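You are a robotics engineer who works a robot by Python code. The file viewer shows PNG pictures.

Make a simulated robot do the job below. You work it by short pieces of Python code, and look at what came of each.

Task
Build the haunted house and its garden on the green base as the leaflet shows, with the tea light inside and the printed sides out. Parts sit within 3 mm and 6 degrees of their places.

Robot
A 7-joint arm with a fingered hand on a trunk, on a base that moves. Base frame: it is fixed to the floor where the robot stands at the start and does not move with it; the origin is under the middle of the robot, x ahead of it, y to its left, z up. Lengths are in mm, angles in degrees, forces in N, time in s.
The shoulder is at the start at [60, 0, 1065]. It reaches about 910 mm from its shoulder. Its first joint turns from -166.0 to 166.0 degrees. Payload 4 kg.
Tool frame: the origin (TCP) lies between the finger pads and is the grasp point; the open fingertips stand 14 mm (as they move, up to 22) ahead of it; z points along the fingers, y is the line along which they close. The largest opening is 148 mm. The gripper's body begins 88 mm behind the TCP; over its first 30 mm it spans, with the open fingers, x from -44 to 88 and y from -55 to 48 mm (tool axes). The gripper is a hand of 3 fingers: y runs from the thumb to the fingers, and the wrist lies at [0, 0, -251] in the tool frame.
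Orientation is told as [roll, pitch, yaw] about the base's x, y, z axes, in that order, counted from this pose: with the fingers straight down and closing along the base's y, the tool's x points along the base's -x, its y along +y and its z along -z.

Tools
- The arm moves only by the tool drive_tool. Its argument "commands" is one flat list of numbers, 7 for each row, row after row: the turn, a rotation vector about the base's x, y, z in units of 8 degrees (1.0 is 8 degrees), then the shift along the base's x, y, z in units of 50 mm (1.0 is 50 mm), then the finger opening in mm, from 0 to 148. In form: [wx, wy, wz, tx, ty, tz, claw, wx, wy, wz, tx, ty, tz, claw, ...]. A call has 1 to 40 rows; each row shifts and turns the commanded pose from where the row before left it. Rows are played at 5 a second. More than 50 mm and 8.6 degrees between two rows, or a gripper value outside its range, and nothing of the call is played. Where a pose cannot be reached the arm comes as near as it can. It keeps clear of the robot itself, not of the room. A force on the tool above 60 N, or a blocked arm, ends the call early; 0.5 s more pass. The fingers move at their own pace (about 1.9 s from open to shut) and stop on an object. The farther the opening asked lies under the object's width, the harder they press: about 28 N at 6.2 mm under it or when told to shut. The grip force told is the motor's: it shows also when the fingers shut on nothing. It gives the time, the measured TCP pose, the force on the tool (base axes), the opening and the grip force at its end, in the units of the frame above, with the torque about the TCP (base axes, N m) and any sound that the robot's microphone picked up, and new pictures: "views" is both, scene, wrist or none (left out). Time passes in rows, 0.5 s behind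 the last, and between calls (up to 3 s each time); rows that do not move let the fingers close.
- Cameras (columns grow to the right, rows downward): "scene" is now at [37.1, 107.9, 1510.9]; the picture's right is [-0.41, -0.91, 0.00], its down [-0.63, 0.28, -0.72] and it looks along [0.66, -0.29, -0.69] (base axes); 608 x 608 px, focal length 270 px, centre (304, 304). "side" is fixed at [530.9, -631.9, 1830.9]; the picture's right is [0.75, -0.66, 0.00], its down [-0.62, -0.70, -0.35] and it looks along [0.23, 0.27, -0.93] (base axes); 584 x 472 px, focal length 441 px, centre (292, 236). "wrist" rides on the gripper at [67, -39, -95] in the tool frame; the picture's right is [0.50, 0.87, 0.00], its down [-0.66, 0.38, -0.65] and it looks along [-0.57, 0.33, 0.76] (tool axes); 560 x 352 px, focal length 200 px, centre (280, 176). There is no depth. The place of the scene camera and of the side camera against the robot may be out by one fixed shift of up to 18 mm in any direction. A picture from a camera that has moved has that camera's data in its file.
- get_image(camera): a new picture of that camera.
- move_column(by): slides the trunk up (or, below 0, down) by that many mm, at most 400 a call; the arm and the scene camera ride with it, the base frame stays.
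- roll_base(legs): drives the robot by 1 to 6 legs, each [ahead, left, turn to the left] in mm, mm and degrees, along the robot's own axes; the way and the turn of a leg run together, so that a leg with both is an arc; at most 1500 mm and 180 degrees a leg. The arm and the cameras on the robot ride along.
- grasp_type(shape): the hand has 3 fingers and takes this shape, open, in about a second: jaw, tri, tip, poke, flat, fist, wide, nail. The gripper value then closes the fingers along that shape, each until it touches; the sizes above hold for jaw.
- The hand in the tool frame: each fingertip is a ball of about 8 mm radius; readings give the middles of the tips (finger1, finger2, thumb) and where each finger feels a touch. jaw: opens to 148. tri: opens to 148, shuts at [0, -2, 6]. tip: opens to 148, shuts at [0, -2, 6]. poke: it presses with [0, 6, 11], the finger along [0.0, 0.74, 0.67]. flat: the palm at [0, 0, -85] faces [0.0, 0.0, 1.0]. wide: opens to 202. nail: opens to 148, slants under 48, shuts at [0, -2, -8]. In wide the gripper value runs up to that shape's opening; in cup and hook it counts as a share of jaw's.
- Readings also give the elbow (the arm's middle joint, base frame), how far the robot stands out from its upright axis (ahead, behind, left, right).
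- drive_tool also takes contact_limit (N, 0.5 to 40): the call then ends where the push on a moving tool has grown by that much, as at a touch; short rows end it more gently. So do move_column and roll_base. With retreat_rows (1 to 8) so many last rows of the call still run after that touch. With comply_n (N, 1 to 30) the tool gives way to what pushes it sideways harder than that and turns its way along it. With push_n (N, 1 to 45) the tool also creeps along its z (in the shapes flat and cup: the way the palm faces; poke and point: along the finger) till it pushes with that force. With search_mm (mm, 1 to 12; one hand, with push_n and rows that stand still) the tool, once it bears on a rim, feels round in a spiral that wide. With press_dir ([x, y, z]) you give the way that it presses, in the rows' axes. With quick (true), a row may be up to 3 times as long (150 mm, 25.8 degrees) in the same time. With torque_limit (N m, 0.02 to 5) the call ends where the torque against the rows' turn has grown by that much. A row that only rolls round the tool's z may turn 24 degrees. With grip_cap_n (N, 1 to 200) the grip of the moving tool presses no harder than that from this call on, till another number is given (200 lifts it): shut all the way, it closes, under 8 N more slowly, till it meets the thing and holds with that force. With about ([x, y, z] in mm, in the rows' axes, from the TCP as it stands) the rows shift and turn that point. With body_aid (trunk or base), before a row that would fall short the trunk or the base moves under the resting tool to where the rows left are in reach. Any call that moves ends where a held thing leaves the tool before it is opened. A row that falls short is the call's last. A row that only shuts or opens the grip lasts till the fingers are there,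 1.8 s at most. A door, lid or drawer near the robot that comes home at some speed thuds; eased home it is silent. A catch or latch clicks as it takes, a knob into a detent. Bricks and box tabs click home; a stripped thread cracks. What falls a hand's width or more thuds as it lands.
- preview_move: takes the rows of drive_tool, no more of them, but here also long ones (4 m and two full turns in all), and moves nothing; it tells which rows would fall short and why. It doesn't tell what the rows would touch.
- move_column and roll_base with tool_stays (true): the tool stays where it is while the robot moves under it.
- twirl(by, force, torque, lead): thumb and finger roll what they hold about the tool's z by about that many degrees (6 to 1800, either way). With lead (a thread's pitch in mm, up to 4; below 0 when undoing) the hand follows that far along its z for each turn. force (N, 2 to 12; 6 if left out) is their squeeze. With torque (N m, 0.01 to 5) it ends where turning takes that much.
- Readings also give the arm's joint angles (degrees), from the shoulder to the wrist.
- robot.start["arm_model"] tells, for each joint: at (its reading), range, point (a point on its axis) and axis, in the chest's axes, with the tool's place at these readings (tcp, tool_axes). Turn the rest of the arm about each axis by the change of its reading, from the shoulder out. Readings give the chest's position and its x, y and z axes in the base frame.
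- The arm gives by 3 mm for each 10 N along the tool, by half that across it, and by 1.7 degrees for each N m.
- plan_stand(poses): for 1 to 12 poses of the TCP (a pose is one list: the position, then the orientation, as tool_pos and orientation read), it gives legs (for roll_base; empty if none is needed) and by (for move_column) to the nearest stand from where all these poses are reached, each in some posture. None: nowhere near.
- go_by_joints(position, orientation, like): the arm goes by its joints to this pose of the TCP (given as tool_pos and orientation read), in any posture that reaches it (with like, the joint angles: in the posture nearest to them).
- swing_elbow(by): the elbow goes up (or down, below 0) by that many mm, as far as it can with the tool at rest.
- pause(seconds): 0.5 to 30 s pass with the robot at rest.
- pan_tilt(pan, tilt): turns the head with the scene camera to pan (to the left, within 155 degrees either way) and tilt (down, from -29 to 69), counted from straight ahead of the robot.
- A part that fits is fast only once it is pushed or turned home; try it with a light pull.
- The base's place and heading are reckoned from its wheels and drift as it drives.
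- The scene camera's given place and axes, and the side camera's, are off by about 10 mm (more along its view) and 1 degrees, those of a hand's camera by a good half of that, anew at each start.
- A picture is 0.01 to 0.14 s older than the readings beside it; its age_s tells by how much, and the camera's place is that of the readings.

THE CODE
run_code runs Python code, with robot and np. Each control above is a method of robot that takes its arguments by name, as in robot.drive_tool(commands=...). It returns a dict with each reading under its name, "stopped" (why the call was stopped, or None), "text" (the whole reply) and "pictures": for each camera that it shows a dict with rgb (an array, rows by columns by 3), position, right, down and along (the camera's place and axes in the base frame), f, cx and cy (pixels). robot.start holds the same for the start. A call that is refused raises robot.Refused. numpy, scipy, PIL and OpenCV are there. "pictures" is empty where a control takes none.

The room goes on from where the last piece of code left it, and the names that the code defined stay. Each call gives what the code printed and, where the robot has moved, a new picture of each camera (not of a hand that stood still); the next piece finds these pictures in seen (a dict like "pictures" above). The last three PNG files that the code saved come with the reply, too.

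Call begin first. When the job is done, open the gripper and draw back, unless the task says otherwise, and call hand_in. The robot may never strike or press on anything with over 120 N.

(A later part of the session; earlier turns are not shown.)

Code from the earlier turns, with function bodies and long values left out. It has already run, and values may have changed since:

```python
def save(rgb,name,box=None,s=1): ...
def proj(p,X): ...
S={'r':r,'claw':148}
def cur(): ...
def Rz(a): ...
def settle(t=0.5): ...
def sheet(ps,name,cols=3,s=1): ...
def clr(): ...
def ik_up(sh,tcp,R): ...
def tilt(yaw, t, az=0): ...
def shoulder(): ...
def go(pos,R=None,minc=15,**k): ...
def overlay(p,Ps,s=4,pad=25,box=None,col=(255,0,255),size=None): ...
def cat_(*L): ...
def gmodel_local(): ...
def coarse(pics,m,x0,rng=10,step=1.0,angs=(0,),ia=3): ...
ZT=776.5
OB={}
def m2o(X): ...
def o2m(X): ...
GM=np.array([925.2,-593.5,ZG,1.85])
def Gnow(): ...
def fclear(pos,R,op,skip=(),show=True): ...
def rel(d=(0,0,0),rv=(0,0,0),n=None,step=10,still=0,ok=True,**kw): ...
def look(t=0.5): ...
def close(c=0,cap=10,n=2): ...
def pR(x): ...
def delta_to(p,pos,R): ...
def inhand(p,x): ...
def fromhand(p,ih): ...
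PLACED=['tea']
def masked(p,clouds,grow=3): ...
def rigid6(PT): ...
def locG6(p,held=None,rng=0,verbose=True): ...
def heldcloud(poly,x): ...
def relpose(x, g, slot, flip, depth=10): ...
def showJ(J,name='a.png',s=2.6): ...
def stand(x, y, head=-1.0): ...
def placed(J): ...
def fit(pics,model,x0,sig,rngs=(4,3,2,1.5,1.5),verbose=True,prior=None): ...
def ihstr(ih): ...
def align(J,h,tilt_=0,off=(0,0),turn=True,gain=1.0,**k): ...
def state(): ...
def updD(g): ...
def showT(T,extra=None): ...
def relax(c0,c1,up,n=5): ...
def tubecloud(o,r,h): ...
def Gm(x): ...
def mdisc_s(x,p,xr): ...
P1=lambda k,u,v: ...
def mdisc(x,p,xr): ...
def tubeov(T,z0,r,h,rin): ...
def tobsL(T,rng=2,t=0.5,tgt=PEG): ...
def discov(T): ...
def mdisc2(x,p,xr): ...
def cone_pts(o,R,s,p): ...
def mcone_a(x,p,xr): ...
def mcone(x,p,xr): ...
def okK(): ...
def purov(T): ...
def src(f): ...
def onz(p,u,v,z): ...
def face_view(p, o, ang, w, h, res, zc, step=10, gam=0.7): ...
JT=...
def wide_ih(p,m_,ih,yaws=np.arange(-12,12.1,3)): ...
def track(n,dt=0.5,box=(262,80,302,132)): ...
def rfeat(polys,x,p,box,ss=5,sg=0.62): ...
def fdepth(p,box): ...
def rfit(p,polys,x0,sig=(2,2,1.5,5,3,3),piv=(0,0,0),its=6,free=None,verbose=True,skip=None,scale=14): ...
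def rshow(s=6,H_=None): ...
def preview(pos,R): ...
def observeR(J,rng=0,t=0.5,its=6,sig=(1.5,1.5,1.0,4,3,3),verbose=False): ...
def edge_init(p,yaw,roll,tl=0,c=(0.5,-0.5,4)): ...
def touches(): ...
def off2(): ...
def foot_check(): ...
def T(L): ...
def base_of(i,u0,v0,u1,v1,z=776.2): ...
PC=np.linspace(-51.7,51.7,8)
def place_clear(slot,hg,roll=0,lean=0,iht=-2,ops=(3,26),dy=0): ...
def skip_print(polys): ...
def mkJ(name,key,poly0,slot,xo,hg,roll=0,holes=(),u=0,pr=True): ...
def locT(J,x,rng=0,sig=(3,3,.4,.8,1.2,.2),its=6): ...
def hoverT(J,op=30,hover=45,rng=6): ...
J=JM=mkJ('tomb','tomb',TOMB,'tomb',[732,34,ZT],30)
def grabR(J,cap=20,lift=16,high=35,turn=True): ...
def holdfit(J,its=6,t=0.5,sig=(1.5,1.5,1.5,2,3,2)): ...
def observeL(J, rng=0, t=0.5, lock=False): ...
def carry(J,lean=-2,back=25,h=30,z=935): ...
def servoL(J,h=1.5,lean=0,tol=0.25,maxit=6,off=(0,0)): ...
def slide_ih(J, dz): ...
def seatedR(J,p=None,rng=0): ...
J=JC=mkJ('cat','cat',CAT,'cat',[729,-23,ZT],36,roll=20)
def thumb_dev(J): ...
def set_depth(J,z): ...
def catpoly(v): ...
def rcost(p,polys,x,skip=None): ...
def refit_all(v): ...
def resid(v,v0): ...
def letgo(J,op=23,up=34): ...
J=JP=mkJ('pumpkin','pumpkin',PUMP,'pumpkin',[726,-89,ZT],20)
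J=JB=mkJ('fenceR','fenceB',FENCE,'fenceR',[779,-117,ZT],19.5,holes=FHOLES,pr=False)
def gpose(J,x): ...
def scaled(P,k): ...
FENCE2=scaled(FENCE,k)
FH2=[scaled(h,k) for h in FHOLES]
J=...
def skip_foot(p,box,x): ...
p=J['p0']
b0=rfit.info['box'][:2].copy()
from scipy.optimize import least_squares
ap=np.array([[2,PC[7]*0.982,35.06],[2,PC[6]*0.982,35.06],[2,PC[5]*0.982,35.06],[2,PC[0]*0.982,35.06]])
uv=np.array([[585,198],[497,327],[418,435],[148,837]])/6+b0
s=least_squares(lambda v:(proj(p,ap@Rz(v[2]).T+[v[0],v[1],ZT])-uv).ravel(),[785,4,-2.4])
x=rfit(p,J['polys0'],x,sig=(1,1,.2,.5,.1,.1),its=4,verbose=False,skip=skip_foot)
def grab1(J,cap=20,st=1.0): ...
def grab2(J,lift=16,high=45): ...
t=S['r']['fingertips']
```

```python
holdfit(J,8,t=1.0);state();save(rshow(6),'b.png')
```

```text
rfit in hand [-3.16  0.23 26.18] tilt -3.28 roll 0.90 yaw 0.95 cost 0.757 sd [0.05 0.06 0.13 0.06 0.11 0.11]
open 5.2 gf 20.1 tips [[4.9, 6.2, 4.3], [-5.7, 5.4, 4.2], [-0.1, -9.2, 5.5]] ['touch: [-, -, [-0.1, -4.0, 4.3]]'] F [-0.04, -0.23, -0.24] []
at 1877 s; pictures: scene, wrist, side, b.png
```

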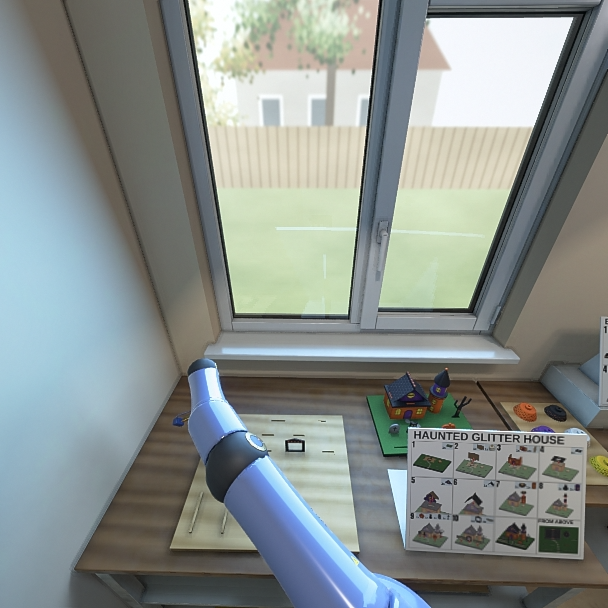

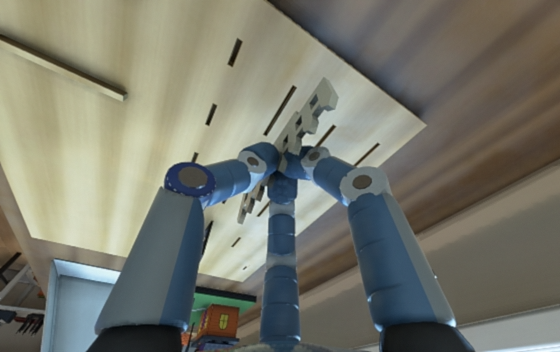

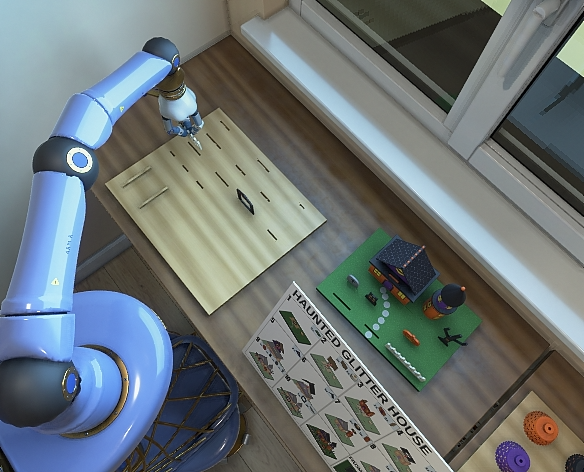

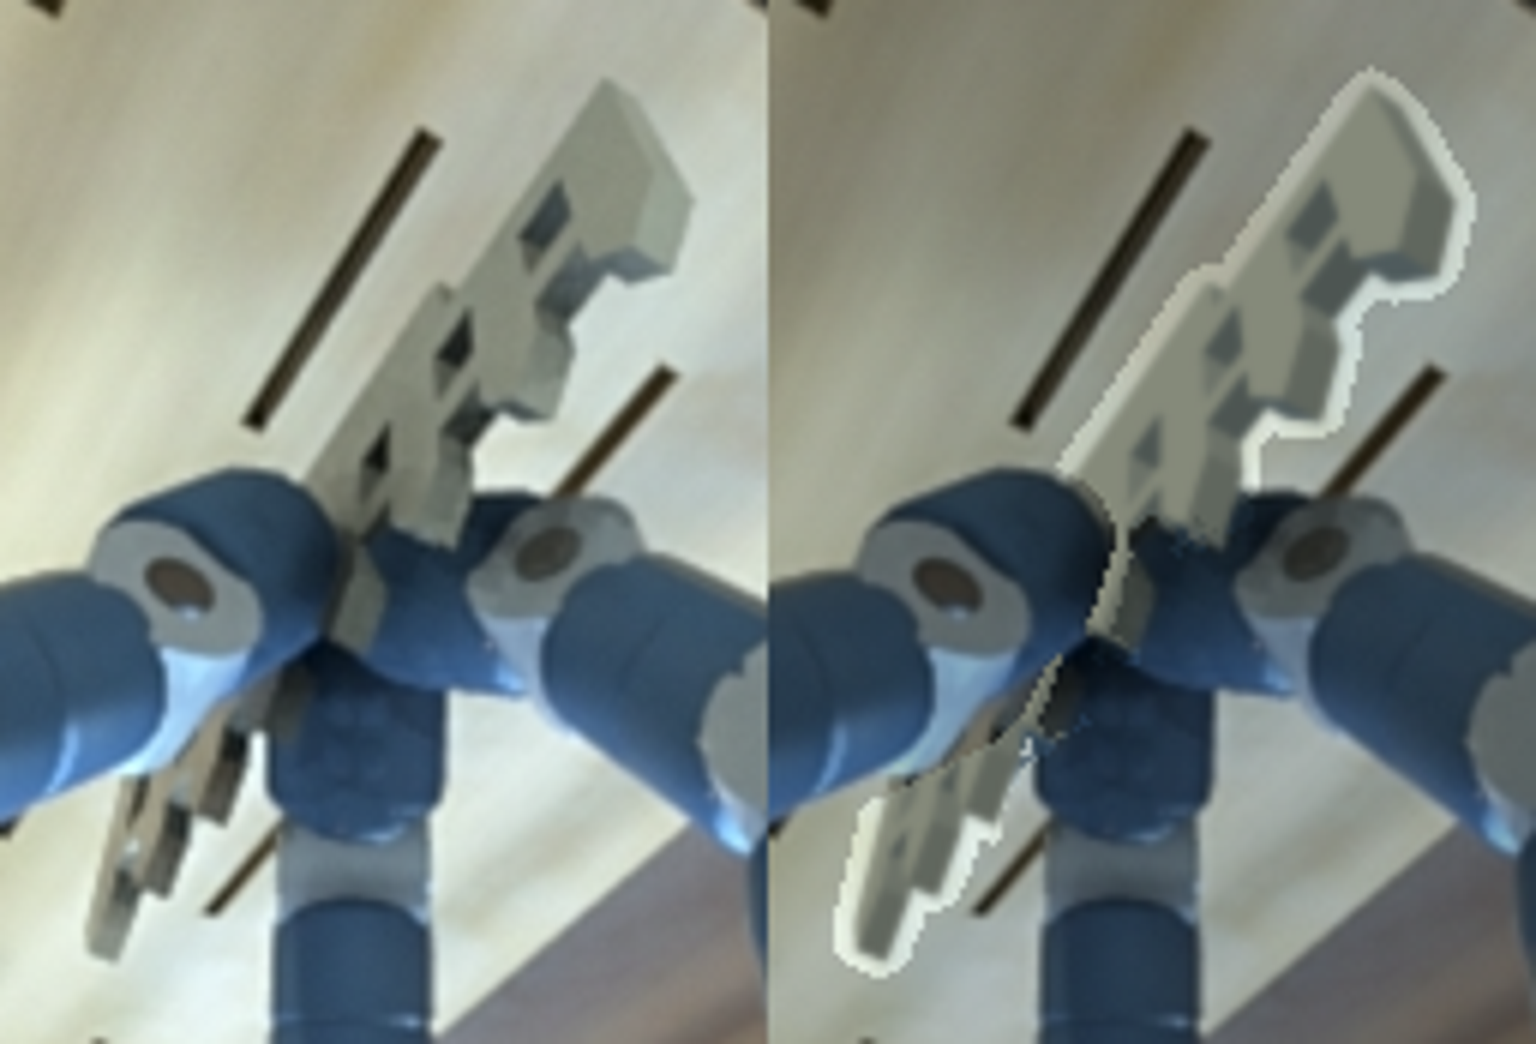

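```python
p=J['p']
for k in range(3):
    x=rfit(p,J['polys'],fromhand(p,J['ih']),piv=(0,0,20),its=6);J['ih']=inhand(p,x)
thumb_dev(J)
carry(J,lean=0,back=0,h=35);showJ(J);save(rshow(6),'b.png');print(clr(),S['r']['joint angles'])
```

```text
rfit in hand [-2.72  0.05 25.63] tilt -3.23 roll 0.23 yaw 0.73 cost 0.719 sd [0.05 0.07 0.12 0.06 0.1  0.11]
rfit in hand [-2.55 -0.   25.49] tilt -3.29 roll 0.03 yaw 0.68 cost 0.724 sd [0.05 0.06 0.11 0.05 0.1  0.1 ]
rfit in hand [-2.51 -0.03 25.4 ] tilt -3.30 roll 0.02 yaw 0.66 cost 0.725 sd [0.05 0.06 0.11 0.05 0.1  0.1 ]
thumb touch in the part frame [-2.7   2.43 20.49] (face at -2)
finger clearance {'tomb': 38.3, 'cat': 40.6, 'ceil': 66.4, 'roof': 70.3}
tab: across -3.95 along 3.07 up 35.52 | yaw -0.41 tilt 2.24 roll 0.06 | in hand [-2.58 -1.02 25.18] tilt -1.03 roll 0.12 yaw 1.55 dev [-1.38 -0.1   0.29] cost 0.87 | G n 19 inl 1.00 F [-0.2, 0.27, -0.15]
   kept: across -2.57 along 3.18 up 35.23 | yaw 0.47 tilt -0.04 roll 0.22
open 5.2 gf 19.0 tips [[4.3, 5.0, 3.8], [-5.8, 4.7, 3.9], [-0.1, -9.2, 5.5]] ['touch: [-, -, [0.0, -4.1, 5.2]]'] F [-0.2, 0.27, -0.15] []
{'upper': 228, 'fore': 89, 'hand': 60, 'cam': 52} [-4.7, 62.2, -36.7, 80.2, 39.5, 54.2, -45.8]
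at 1890 s; pictures: scene, wrist, side, a.png, b.png
```

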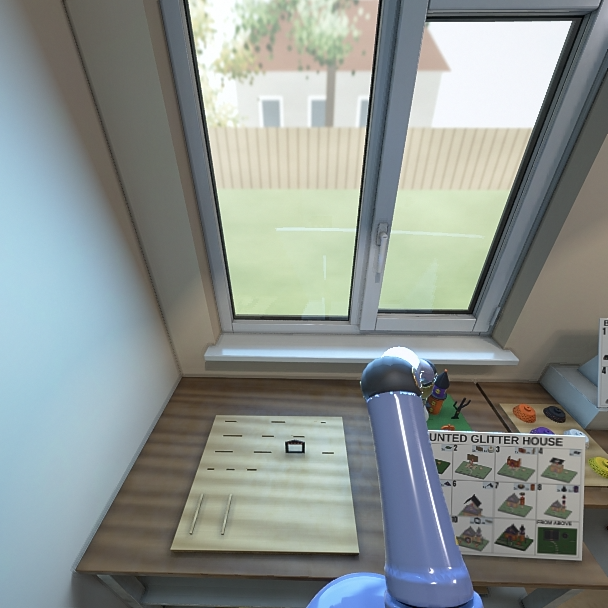

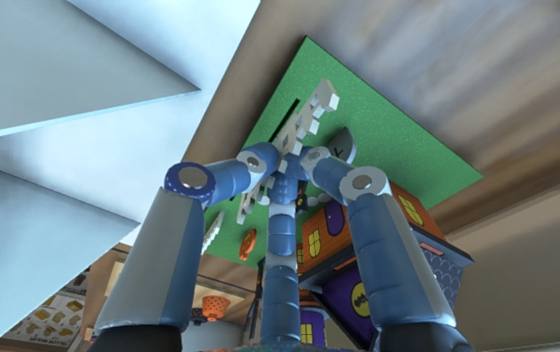

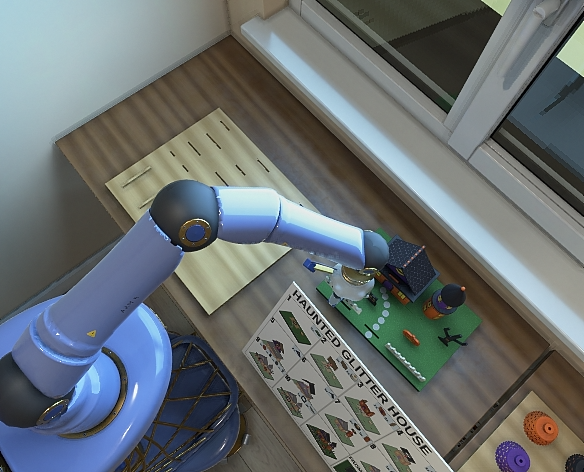

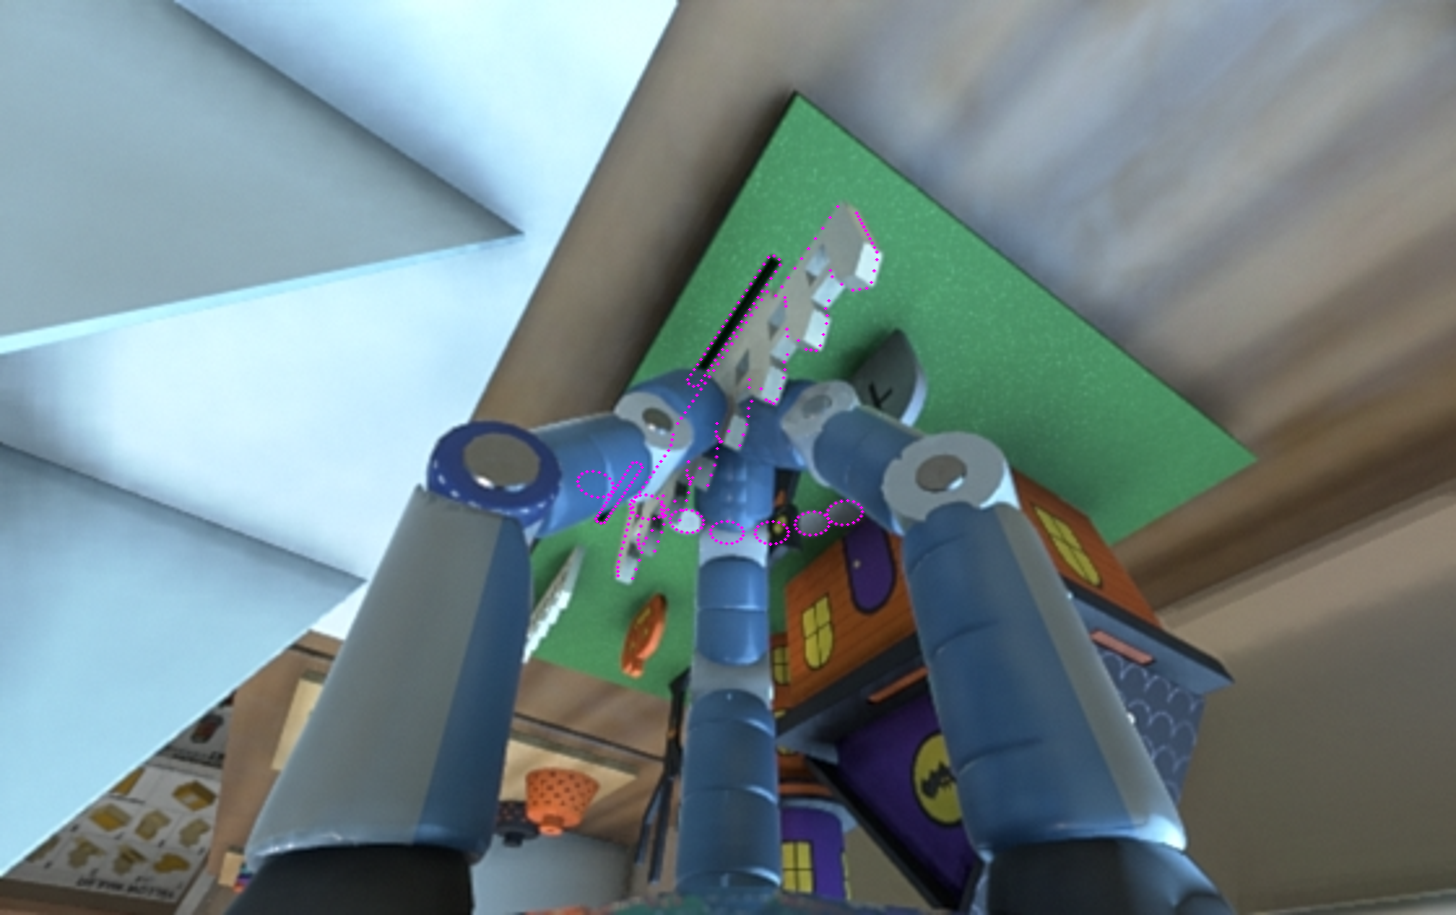

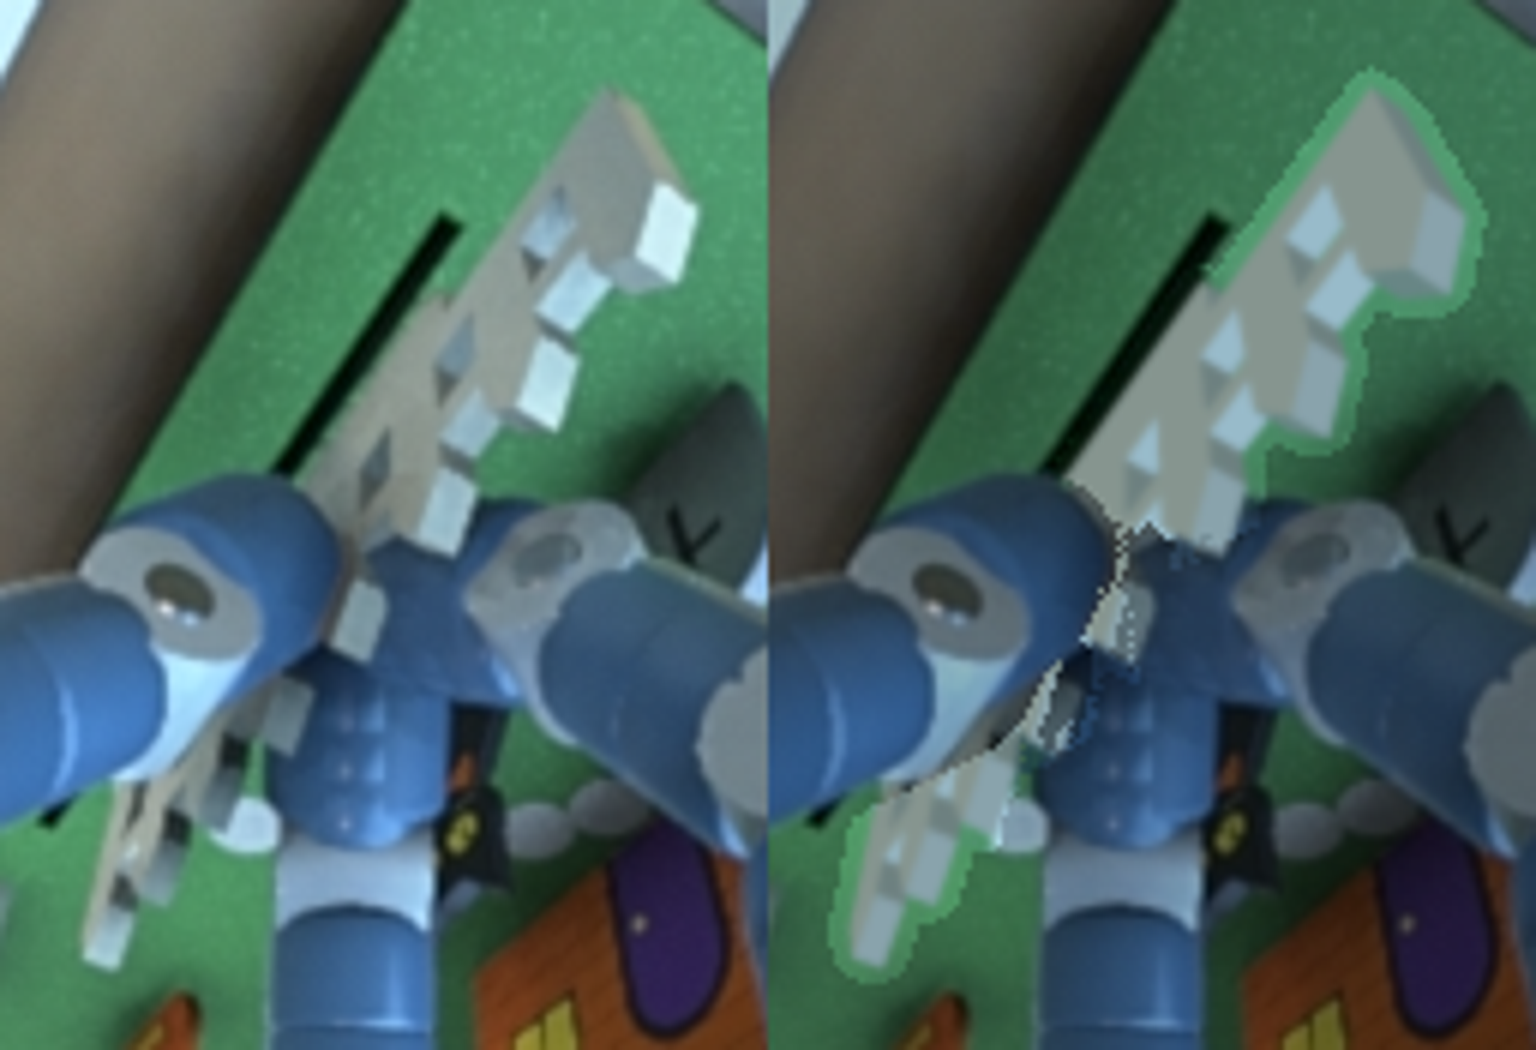

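```python
def toG(p,g):
    Rg=pR(g);q={k:v for k,v in p.items()};q['position']=Rg.T@(p['position']-g[:3])
    for k in('right','down','along'): q[k]=Rg.T@p[k]
    return q
q=toG(J['p'],J['g']);print(onz(q,797/2.6,92/2.6,0),onz(q,1257/2.6,458/2.6,0))
qT=toG(JT['p'],JT['g']);print(onz(qT,145,50,0),onz(qT,443,48,0))
```

```text
[-163.47  117.05    0.  ] [ 65.99 116.55   0.  ]
[  61.4  -224.38    0.  ] [-161.14 -223.09    0.  ]
at 1890 s; pictures: none, as the robot has not moved
```

```python
def outline_pts(v,sp=4):
    x0,x1,y0,y1=v;P=[];T=[]
    for a,b,n in[((x0,y0),(x0,y1),80),((x0,y1),(x1,y1),55),((x1,y1),(x1,y0),80),((x1,y0),(x0,y0),55)]:
        a,b=np.r_[a,0.],np.r_[b,0.];s=np.linspace(0.02,0.98,n)[:,None];P.append(a+(b-a)*s);T.append(np.tile((b-a)/np.linalg.norm(b-a),(n,1)))
    return np.vstack(P),np.vstack(T)
def greenpic(p):
    q={k:v for k,v in p.items() if k not in('gx','gy') and not k.startswith('_')};f=np.asarray(p['rgb']).astype(np.float32);gn=(f[...,1]-(f[...,0]+f[...,2])/2).clip(0,80)*3
    q={k:q[k] for k in('position','right','down','along','f','cx','cy','tips')};q['rgb']=np.dstack([gn]*3).astype(np.uint8);return q
CL=[(OB[k][::7]-GM[:3])@Rz(GM[3]) for k in PLACED]
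PG=[masked(greenpic(toG(Jx['p'],Jx['g'])),CL) for Jx in(JM,JC,JB,JP,JT)]
v=np.array([-163,64,-224,117.])
for q in PG:
    vv=fit([q],lambda x,p,xr:outline_pts(x),v,[3,3,3,3],rngs=(4,3,2,1.5),verbose=False);print(vv,fit.info['sd'],fit.info['n'],'%.2f'%fit.info['inl'])
BOUT=fit(PG,lambda x,p,xr:outline_pts(x),v,[3,3,3,3],rngs=(4,3,2,1.5))
sheet([overlay(q,outline_pts(BOUT)[0],s=1.5,box=[0,0,560,352]) for q in PG[:4]],'a.png',2)
```

```text
[-162.58   66.27 -221.29  116.68] [0.06 0.26 2.71 0.05] 122 0.88
[-162.64   65.53 -224.    116.21] [0.06 0.77 3.   0.07] 86 0.95
[-162.81   65.64 -224.    117.  ] [0.08 0.36 3.   3.  ] 31 1.00
[-162.6    65.65 -224.    117.  ] [0.06 0.65 3.   3.  ] 36 0.97
[-161.47   65.52 -223.99  113.38] [0.25 0.14 3.   0.91] 69 0.91
fit [-162.62   65.62 -212.53  116.61] sd [0.03 0.13 0.07 0.05] n 451 inl 0.81 med 0.25
at 1890 s; pictures: a.png
```

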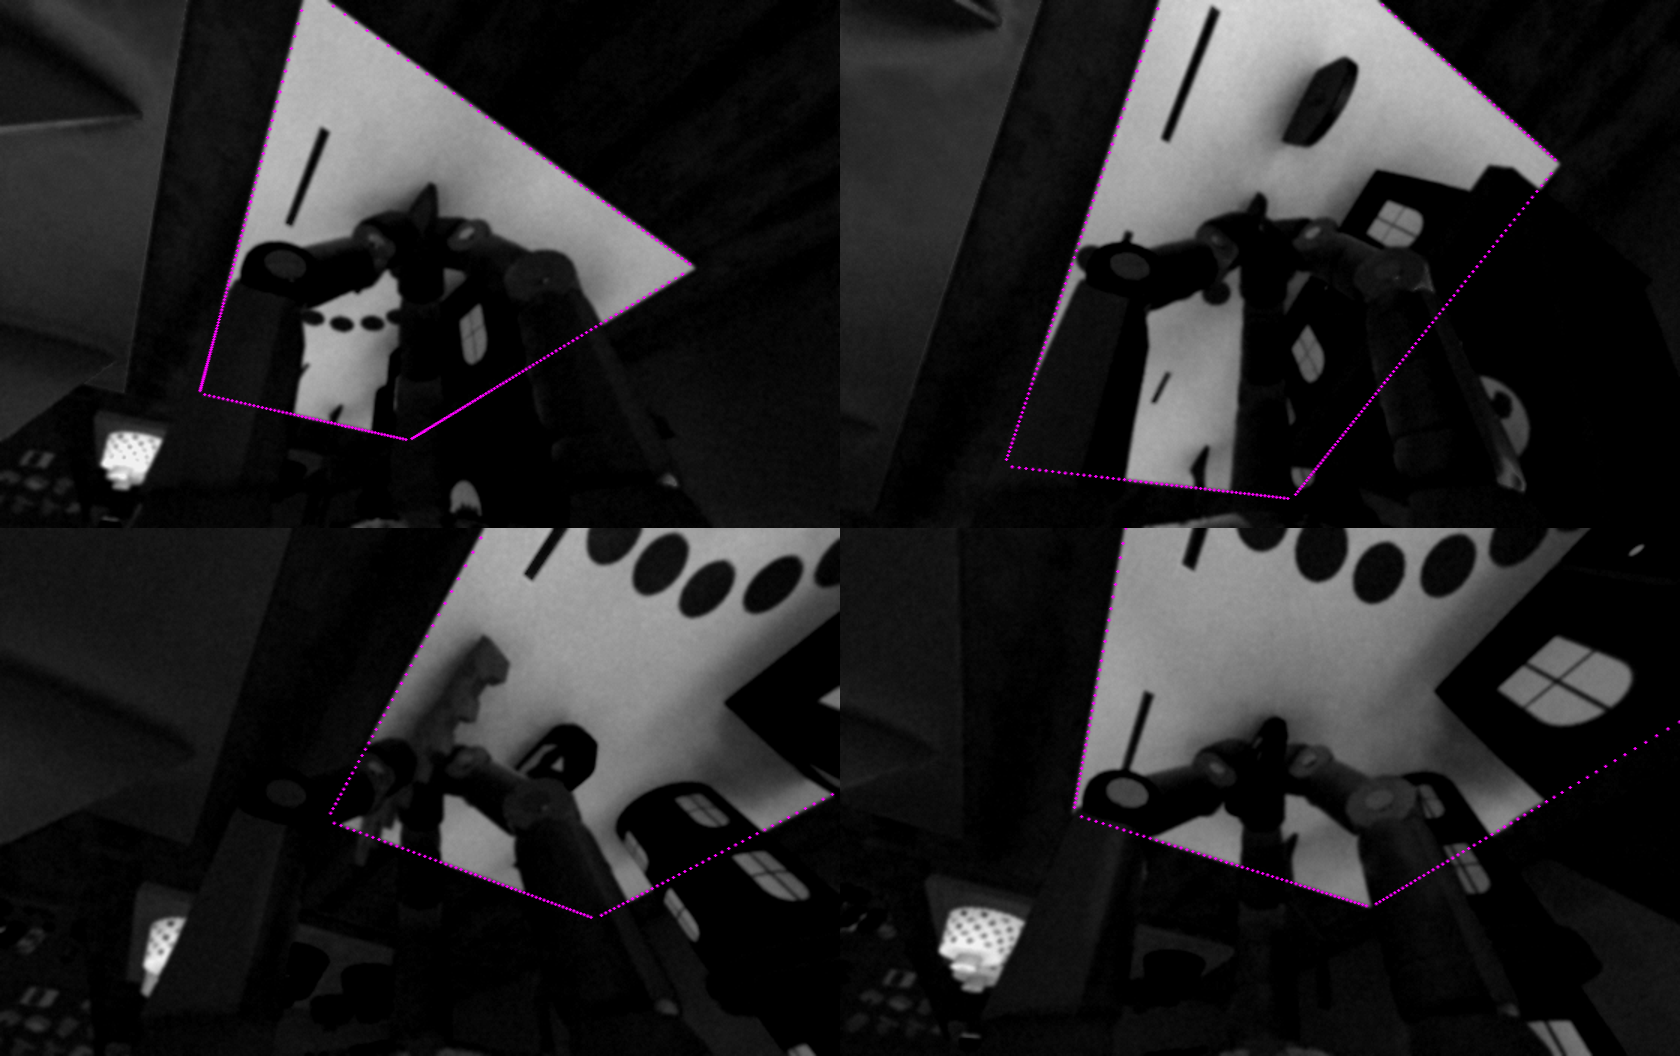

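```python
def locG7(p,held=None,rng=0,verbose=True):
    cl=[m2o(OB[k][::7]) for k in PLACED]+([held] if held is not None else [])
    q=masked(p,cl);q2=masked(greenpic(p),cl);q2['green']=1
    m1=rigid6(gmodel_local());m2=rigid6(outline_pts(BOUT));m=lambda x,pp,xr:(m2 if 'green' in pp else m1)(x,pp,xr);x=np.r_[Gnow(),0,0]
    if rng: x=coarse([q,q2],m,x,rng,angs=(-1,-.5,0,.5,1) if rng>4 else (0,))
    x=fit([q,q2],m,x,[3,3,0.8,1,0.12,0.12],rngs=(3,2,1.5,1.5),verbose=False)
    if verbose: print('G',x,'sd',fit.info['sd'][:4],'n',fit.info['n'],'inl %.2f med %.2f'%(fit.info['inl'],fit.info['med']))
    locG6.info=fit.info;return x
J['loc']=locG7;J['gm']=lambda:rigid6(cat_(gmodel_local(),outline_pts(BOUT)))
print(J['g']);g=locG7(J['p'],heldcloud(J['poly'],J['x']),6);updD(g)
slide_ih(J,1.3)
observeL(J)
align(J,14,tilt_=0,off=(3,0),contact_limit=2,ok=False);observeL(J);im=rshow(6)
showJ(J);save(im,'b.png')
```

```text
[ 921.23 -619.6   781.46    0.38    0.      0.  ]
G [ 921.17 -619.87  781.36    0.32   -0.07    0.15] sd [0.12 0.08 0.18 0.05] n 137 inl 0.99 med 0.05
in hand [-1.83 -0.42 24.13] tilt -3.30 roll 0.02 yaw 0.66
tab: across -3.96 along 3.67 up 36.27 | yaw -0.27 tilt 1.91 roll 0.11 | in hand [-2.14 -1.16 24.56] tilt -1.43 roll -0.07 yaw 1.44 dev [-1.09 -0.31 -0.39] cost 0.85 | G n 135 inl 0.99 F [-0.24, 0.03, -0.27]
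   kept: across -2.87 along 3.99 up 36.66 | yaw 0.51 tilt 0.04 roll 0.06
tab: across 1.91 along -0.89 up 14.41 | yaw -0.95 tilt 1.50 roll 0.19 | in hand [-2.06 -1.08 24.47] tilt -1.95 roll -0.06 yaw 1.61 dev [-0.91 -0.23 -0.3 ] cost 0.81 | G n 160 inl 0.98 F [0.37, 0.15, 0.19]
   kept: across 2.82 along -0.66 up 14.71 | yaw 0.00 tilt 0.13 roll 0.15
at 1893 s; pictures: scene, wrist, side, a.png, b.png
```

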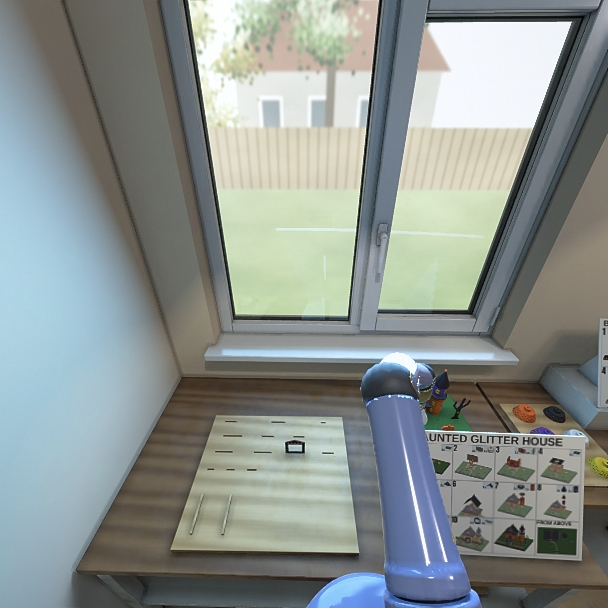

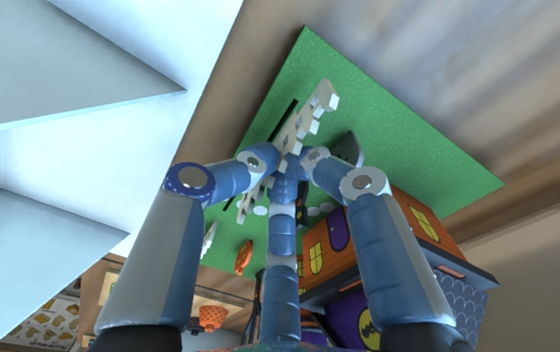

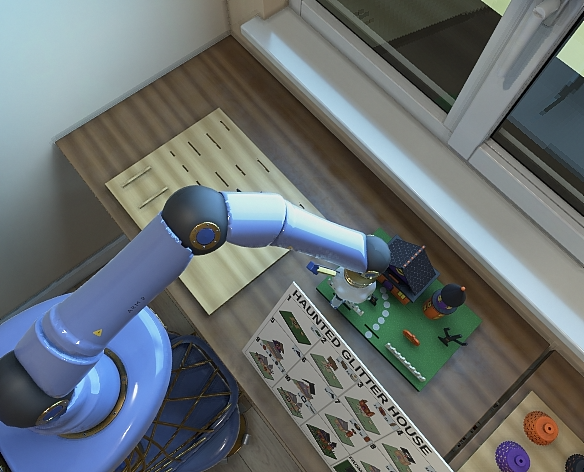

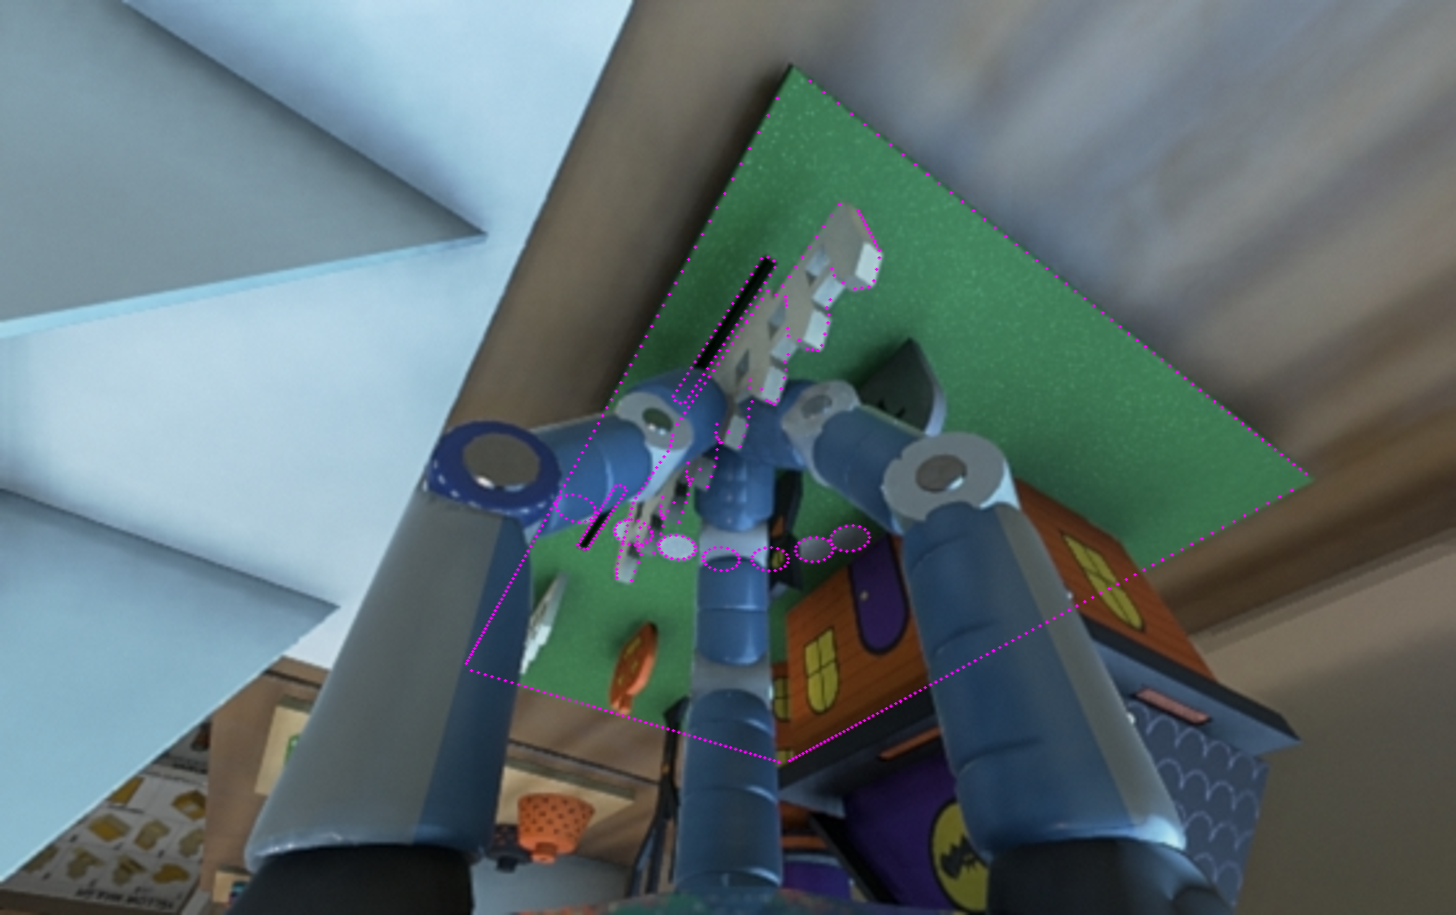

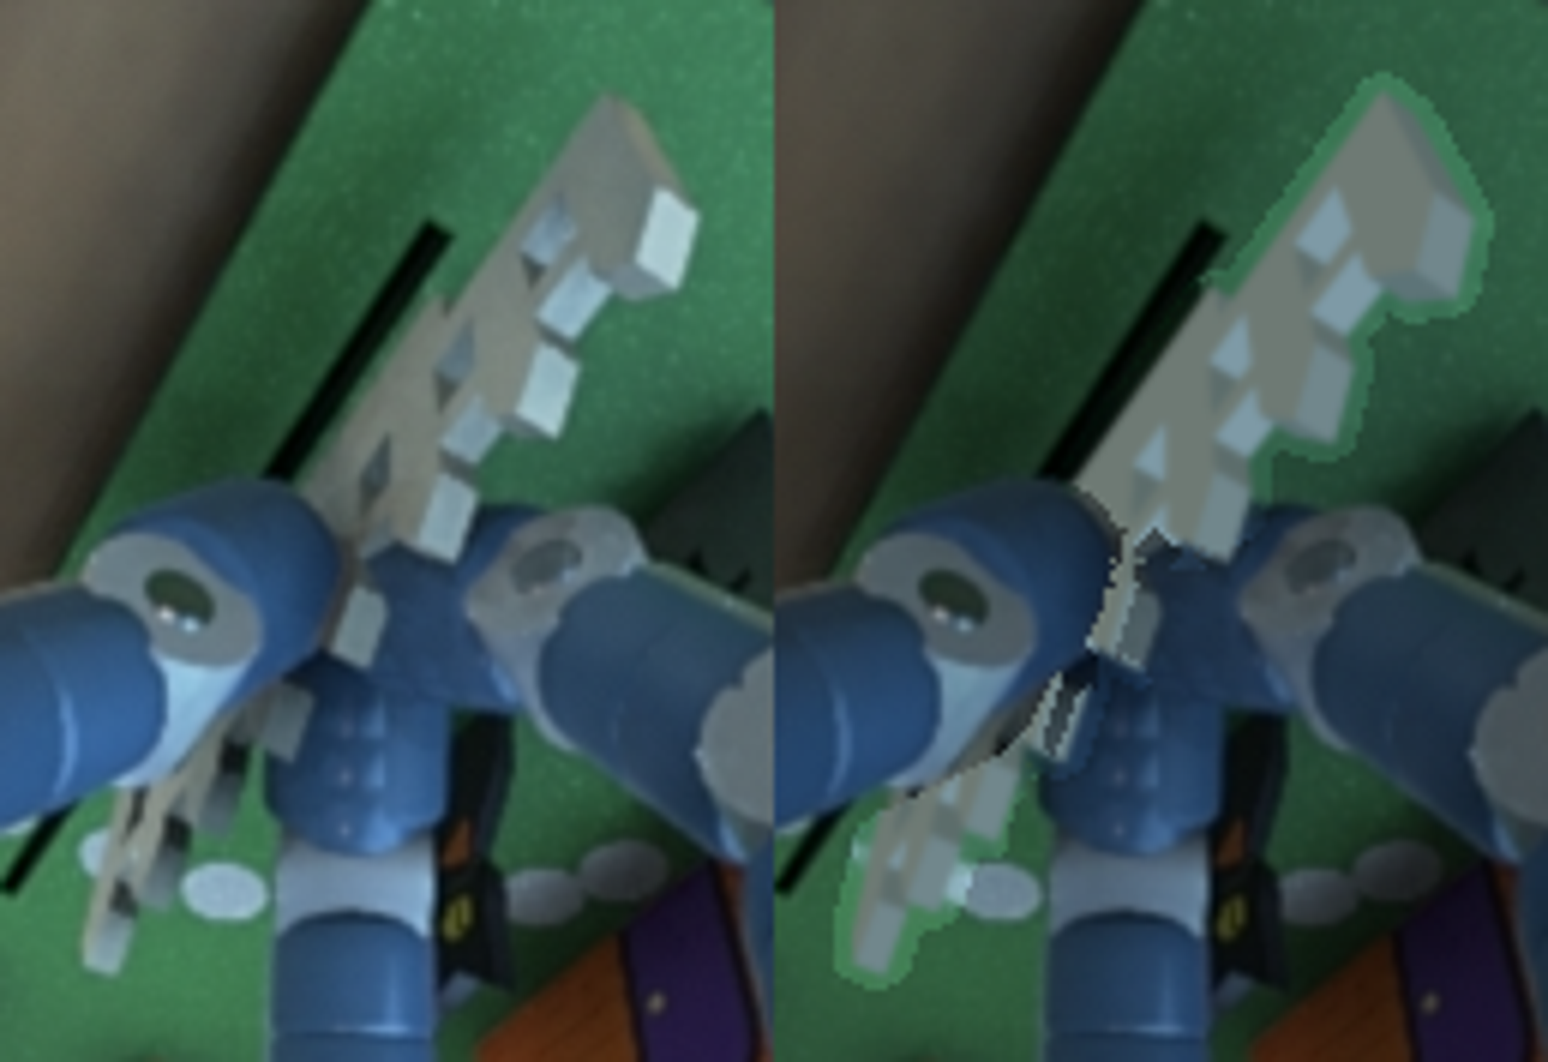

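```python
rel([7,0,6],step=3);p=look();x0=fromhand(p,J['ih'])
x=rfit(p,J['polys'],x0,sig=(1,1,0.15,1.5,2,1),piv=(0,0,20),its=7);im=rshow(6)
q=dict(p);q.pop('mask',None);x3=fit([q],J['m'],x,(1,1,.15,1.5,2,1),rngs=(2,1.5,1.5));print(ihstr(inhand(p,x3)))
for xx in(x0,x,x3): print(relpose(xx,J['g'],J['slot'],0)[:2])
save(im,'b.png');save(overlay(p,J['m'](x0,p,x0)[0],s=7,box=[225,65,350,235]),'a.png')
```

```text
rfit in hand [-2.   -0.69 24.21] tilt -2.50 roll -0.05 yaw 1.27 cost 0.817 sd [0.06 0.08 0.12 0.09 0.12 0.16]
fit [ 786.81 -571.97  810.56   -0.03    0.84    0.23] sd [0.09 0.16 0.14 0.1  0.21 0.32] n 102 inl 0.84 med 0.12
in hand [-2.02 -0.71 24.18] tilt -2.51 roll -0.04 yaw 0.99
(array([10.03, -0.63, 19.78]), array([-0.  ,  0.04,  0.04]))
(array([ 9.62, -0.8 , 19.71]), array([-0.61,  0.85,  0.09]))
(array([ 9.6 , -0.81, 19.75]), array([-0.33,  0.84,  0.09]))
at 1895 s; pictures: scene, wrist, side, b.png, a.png
```

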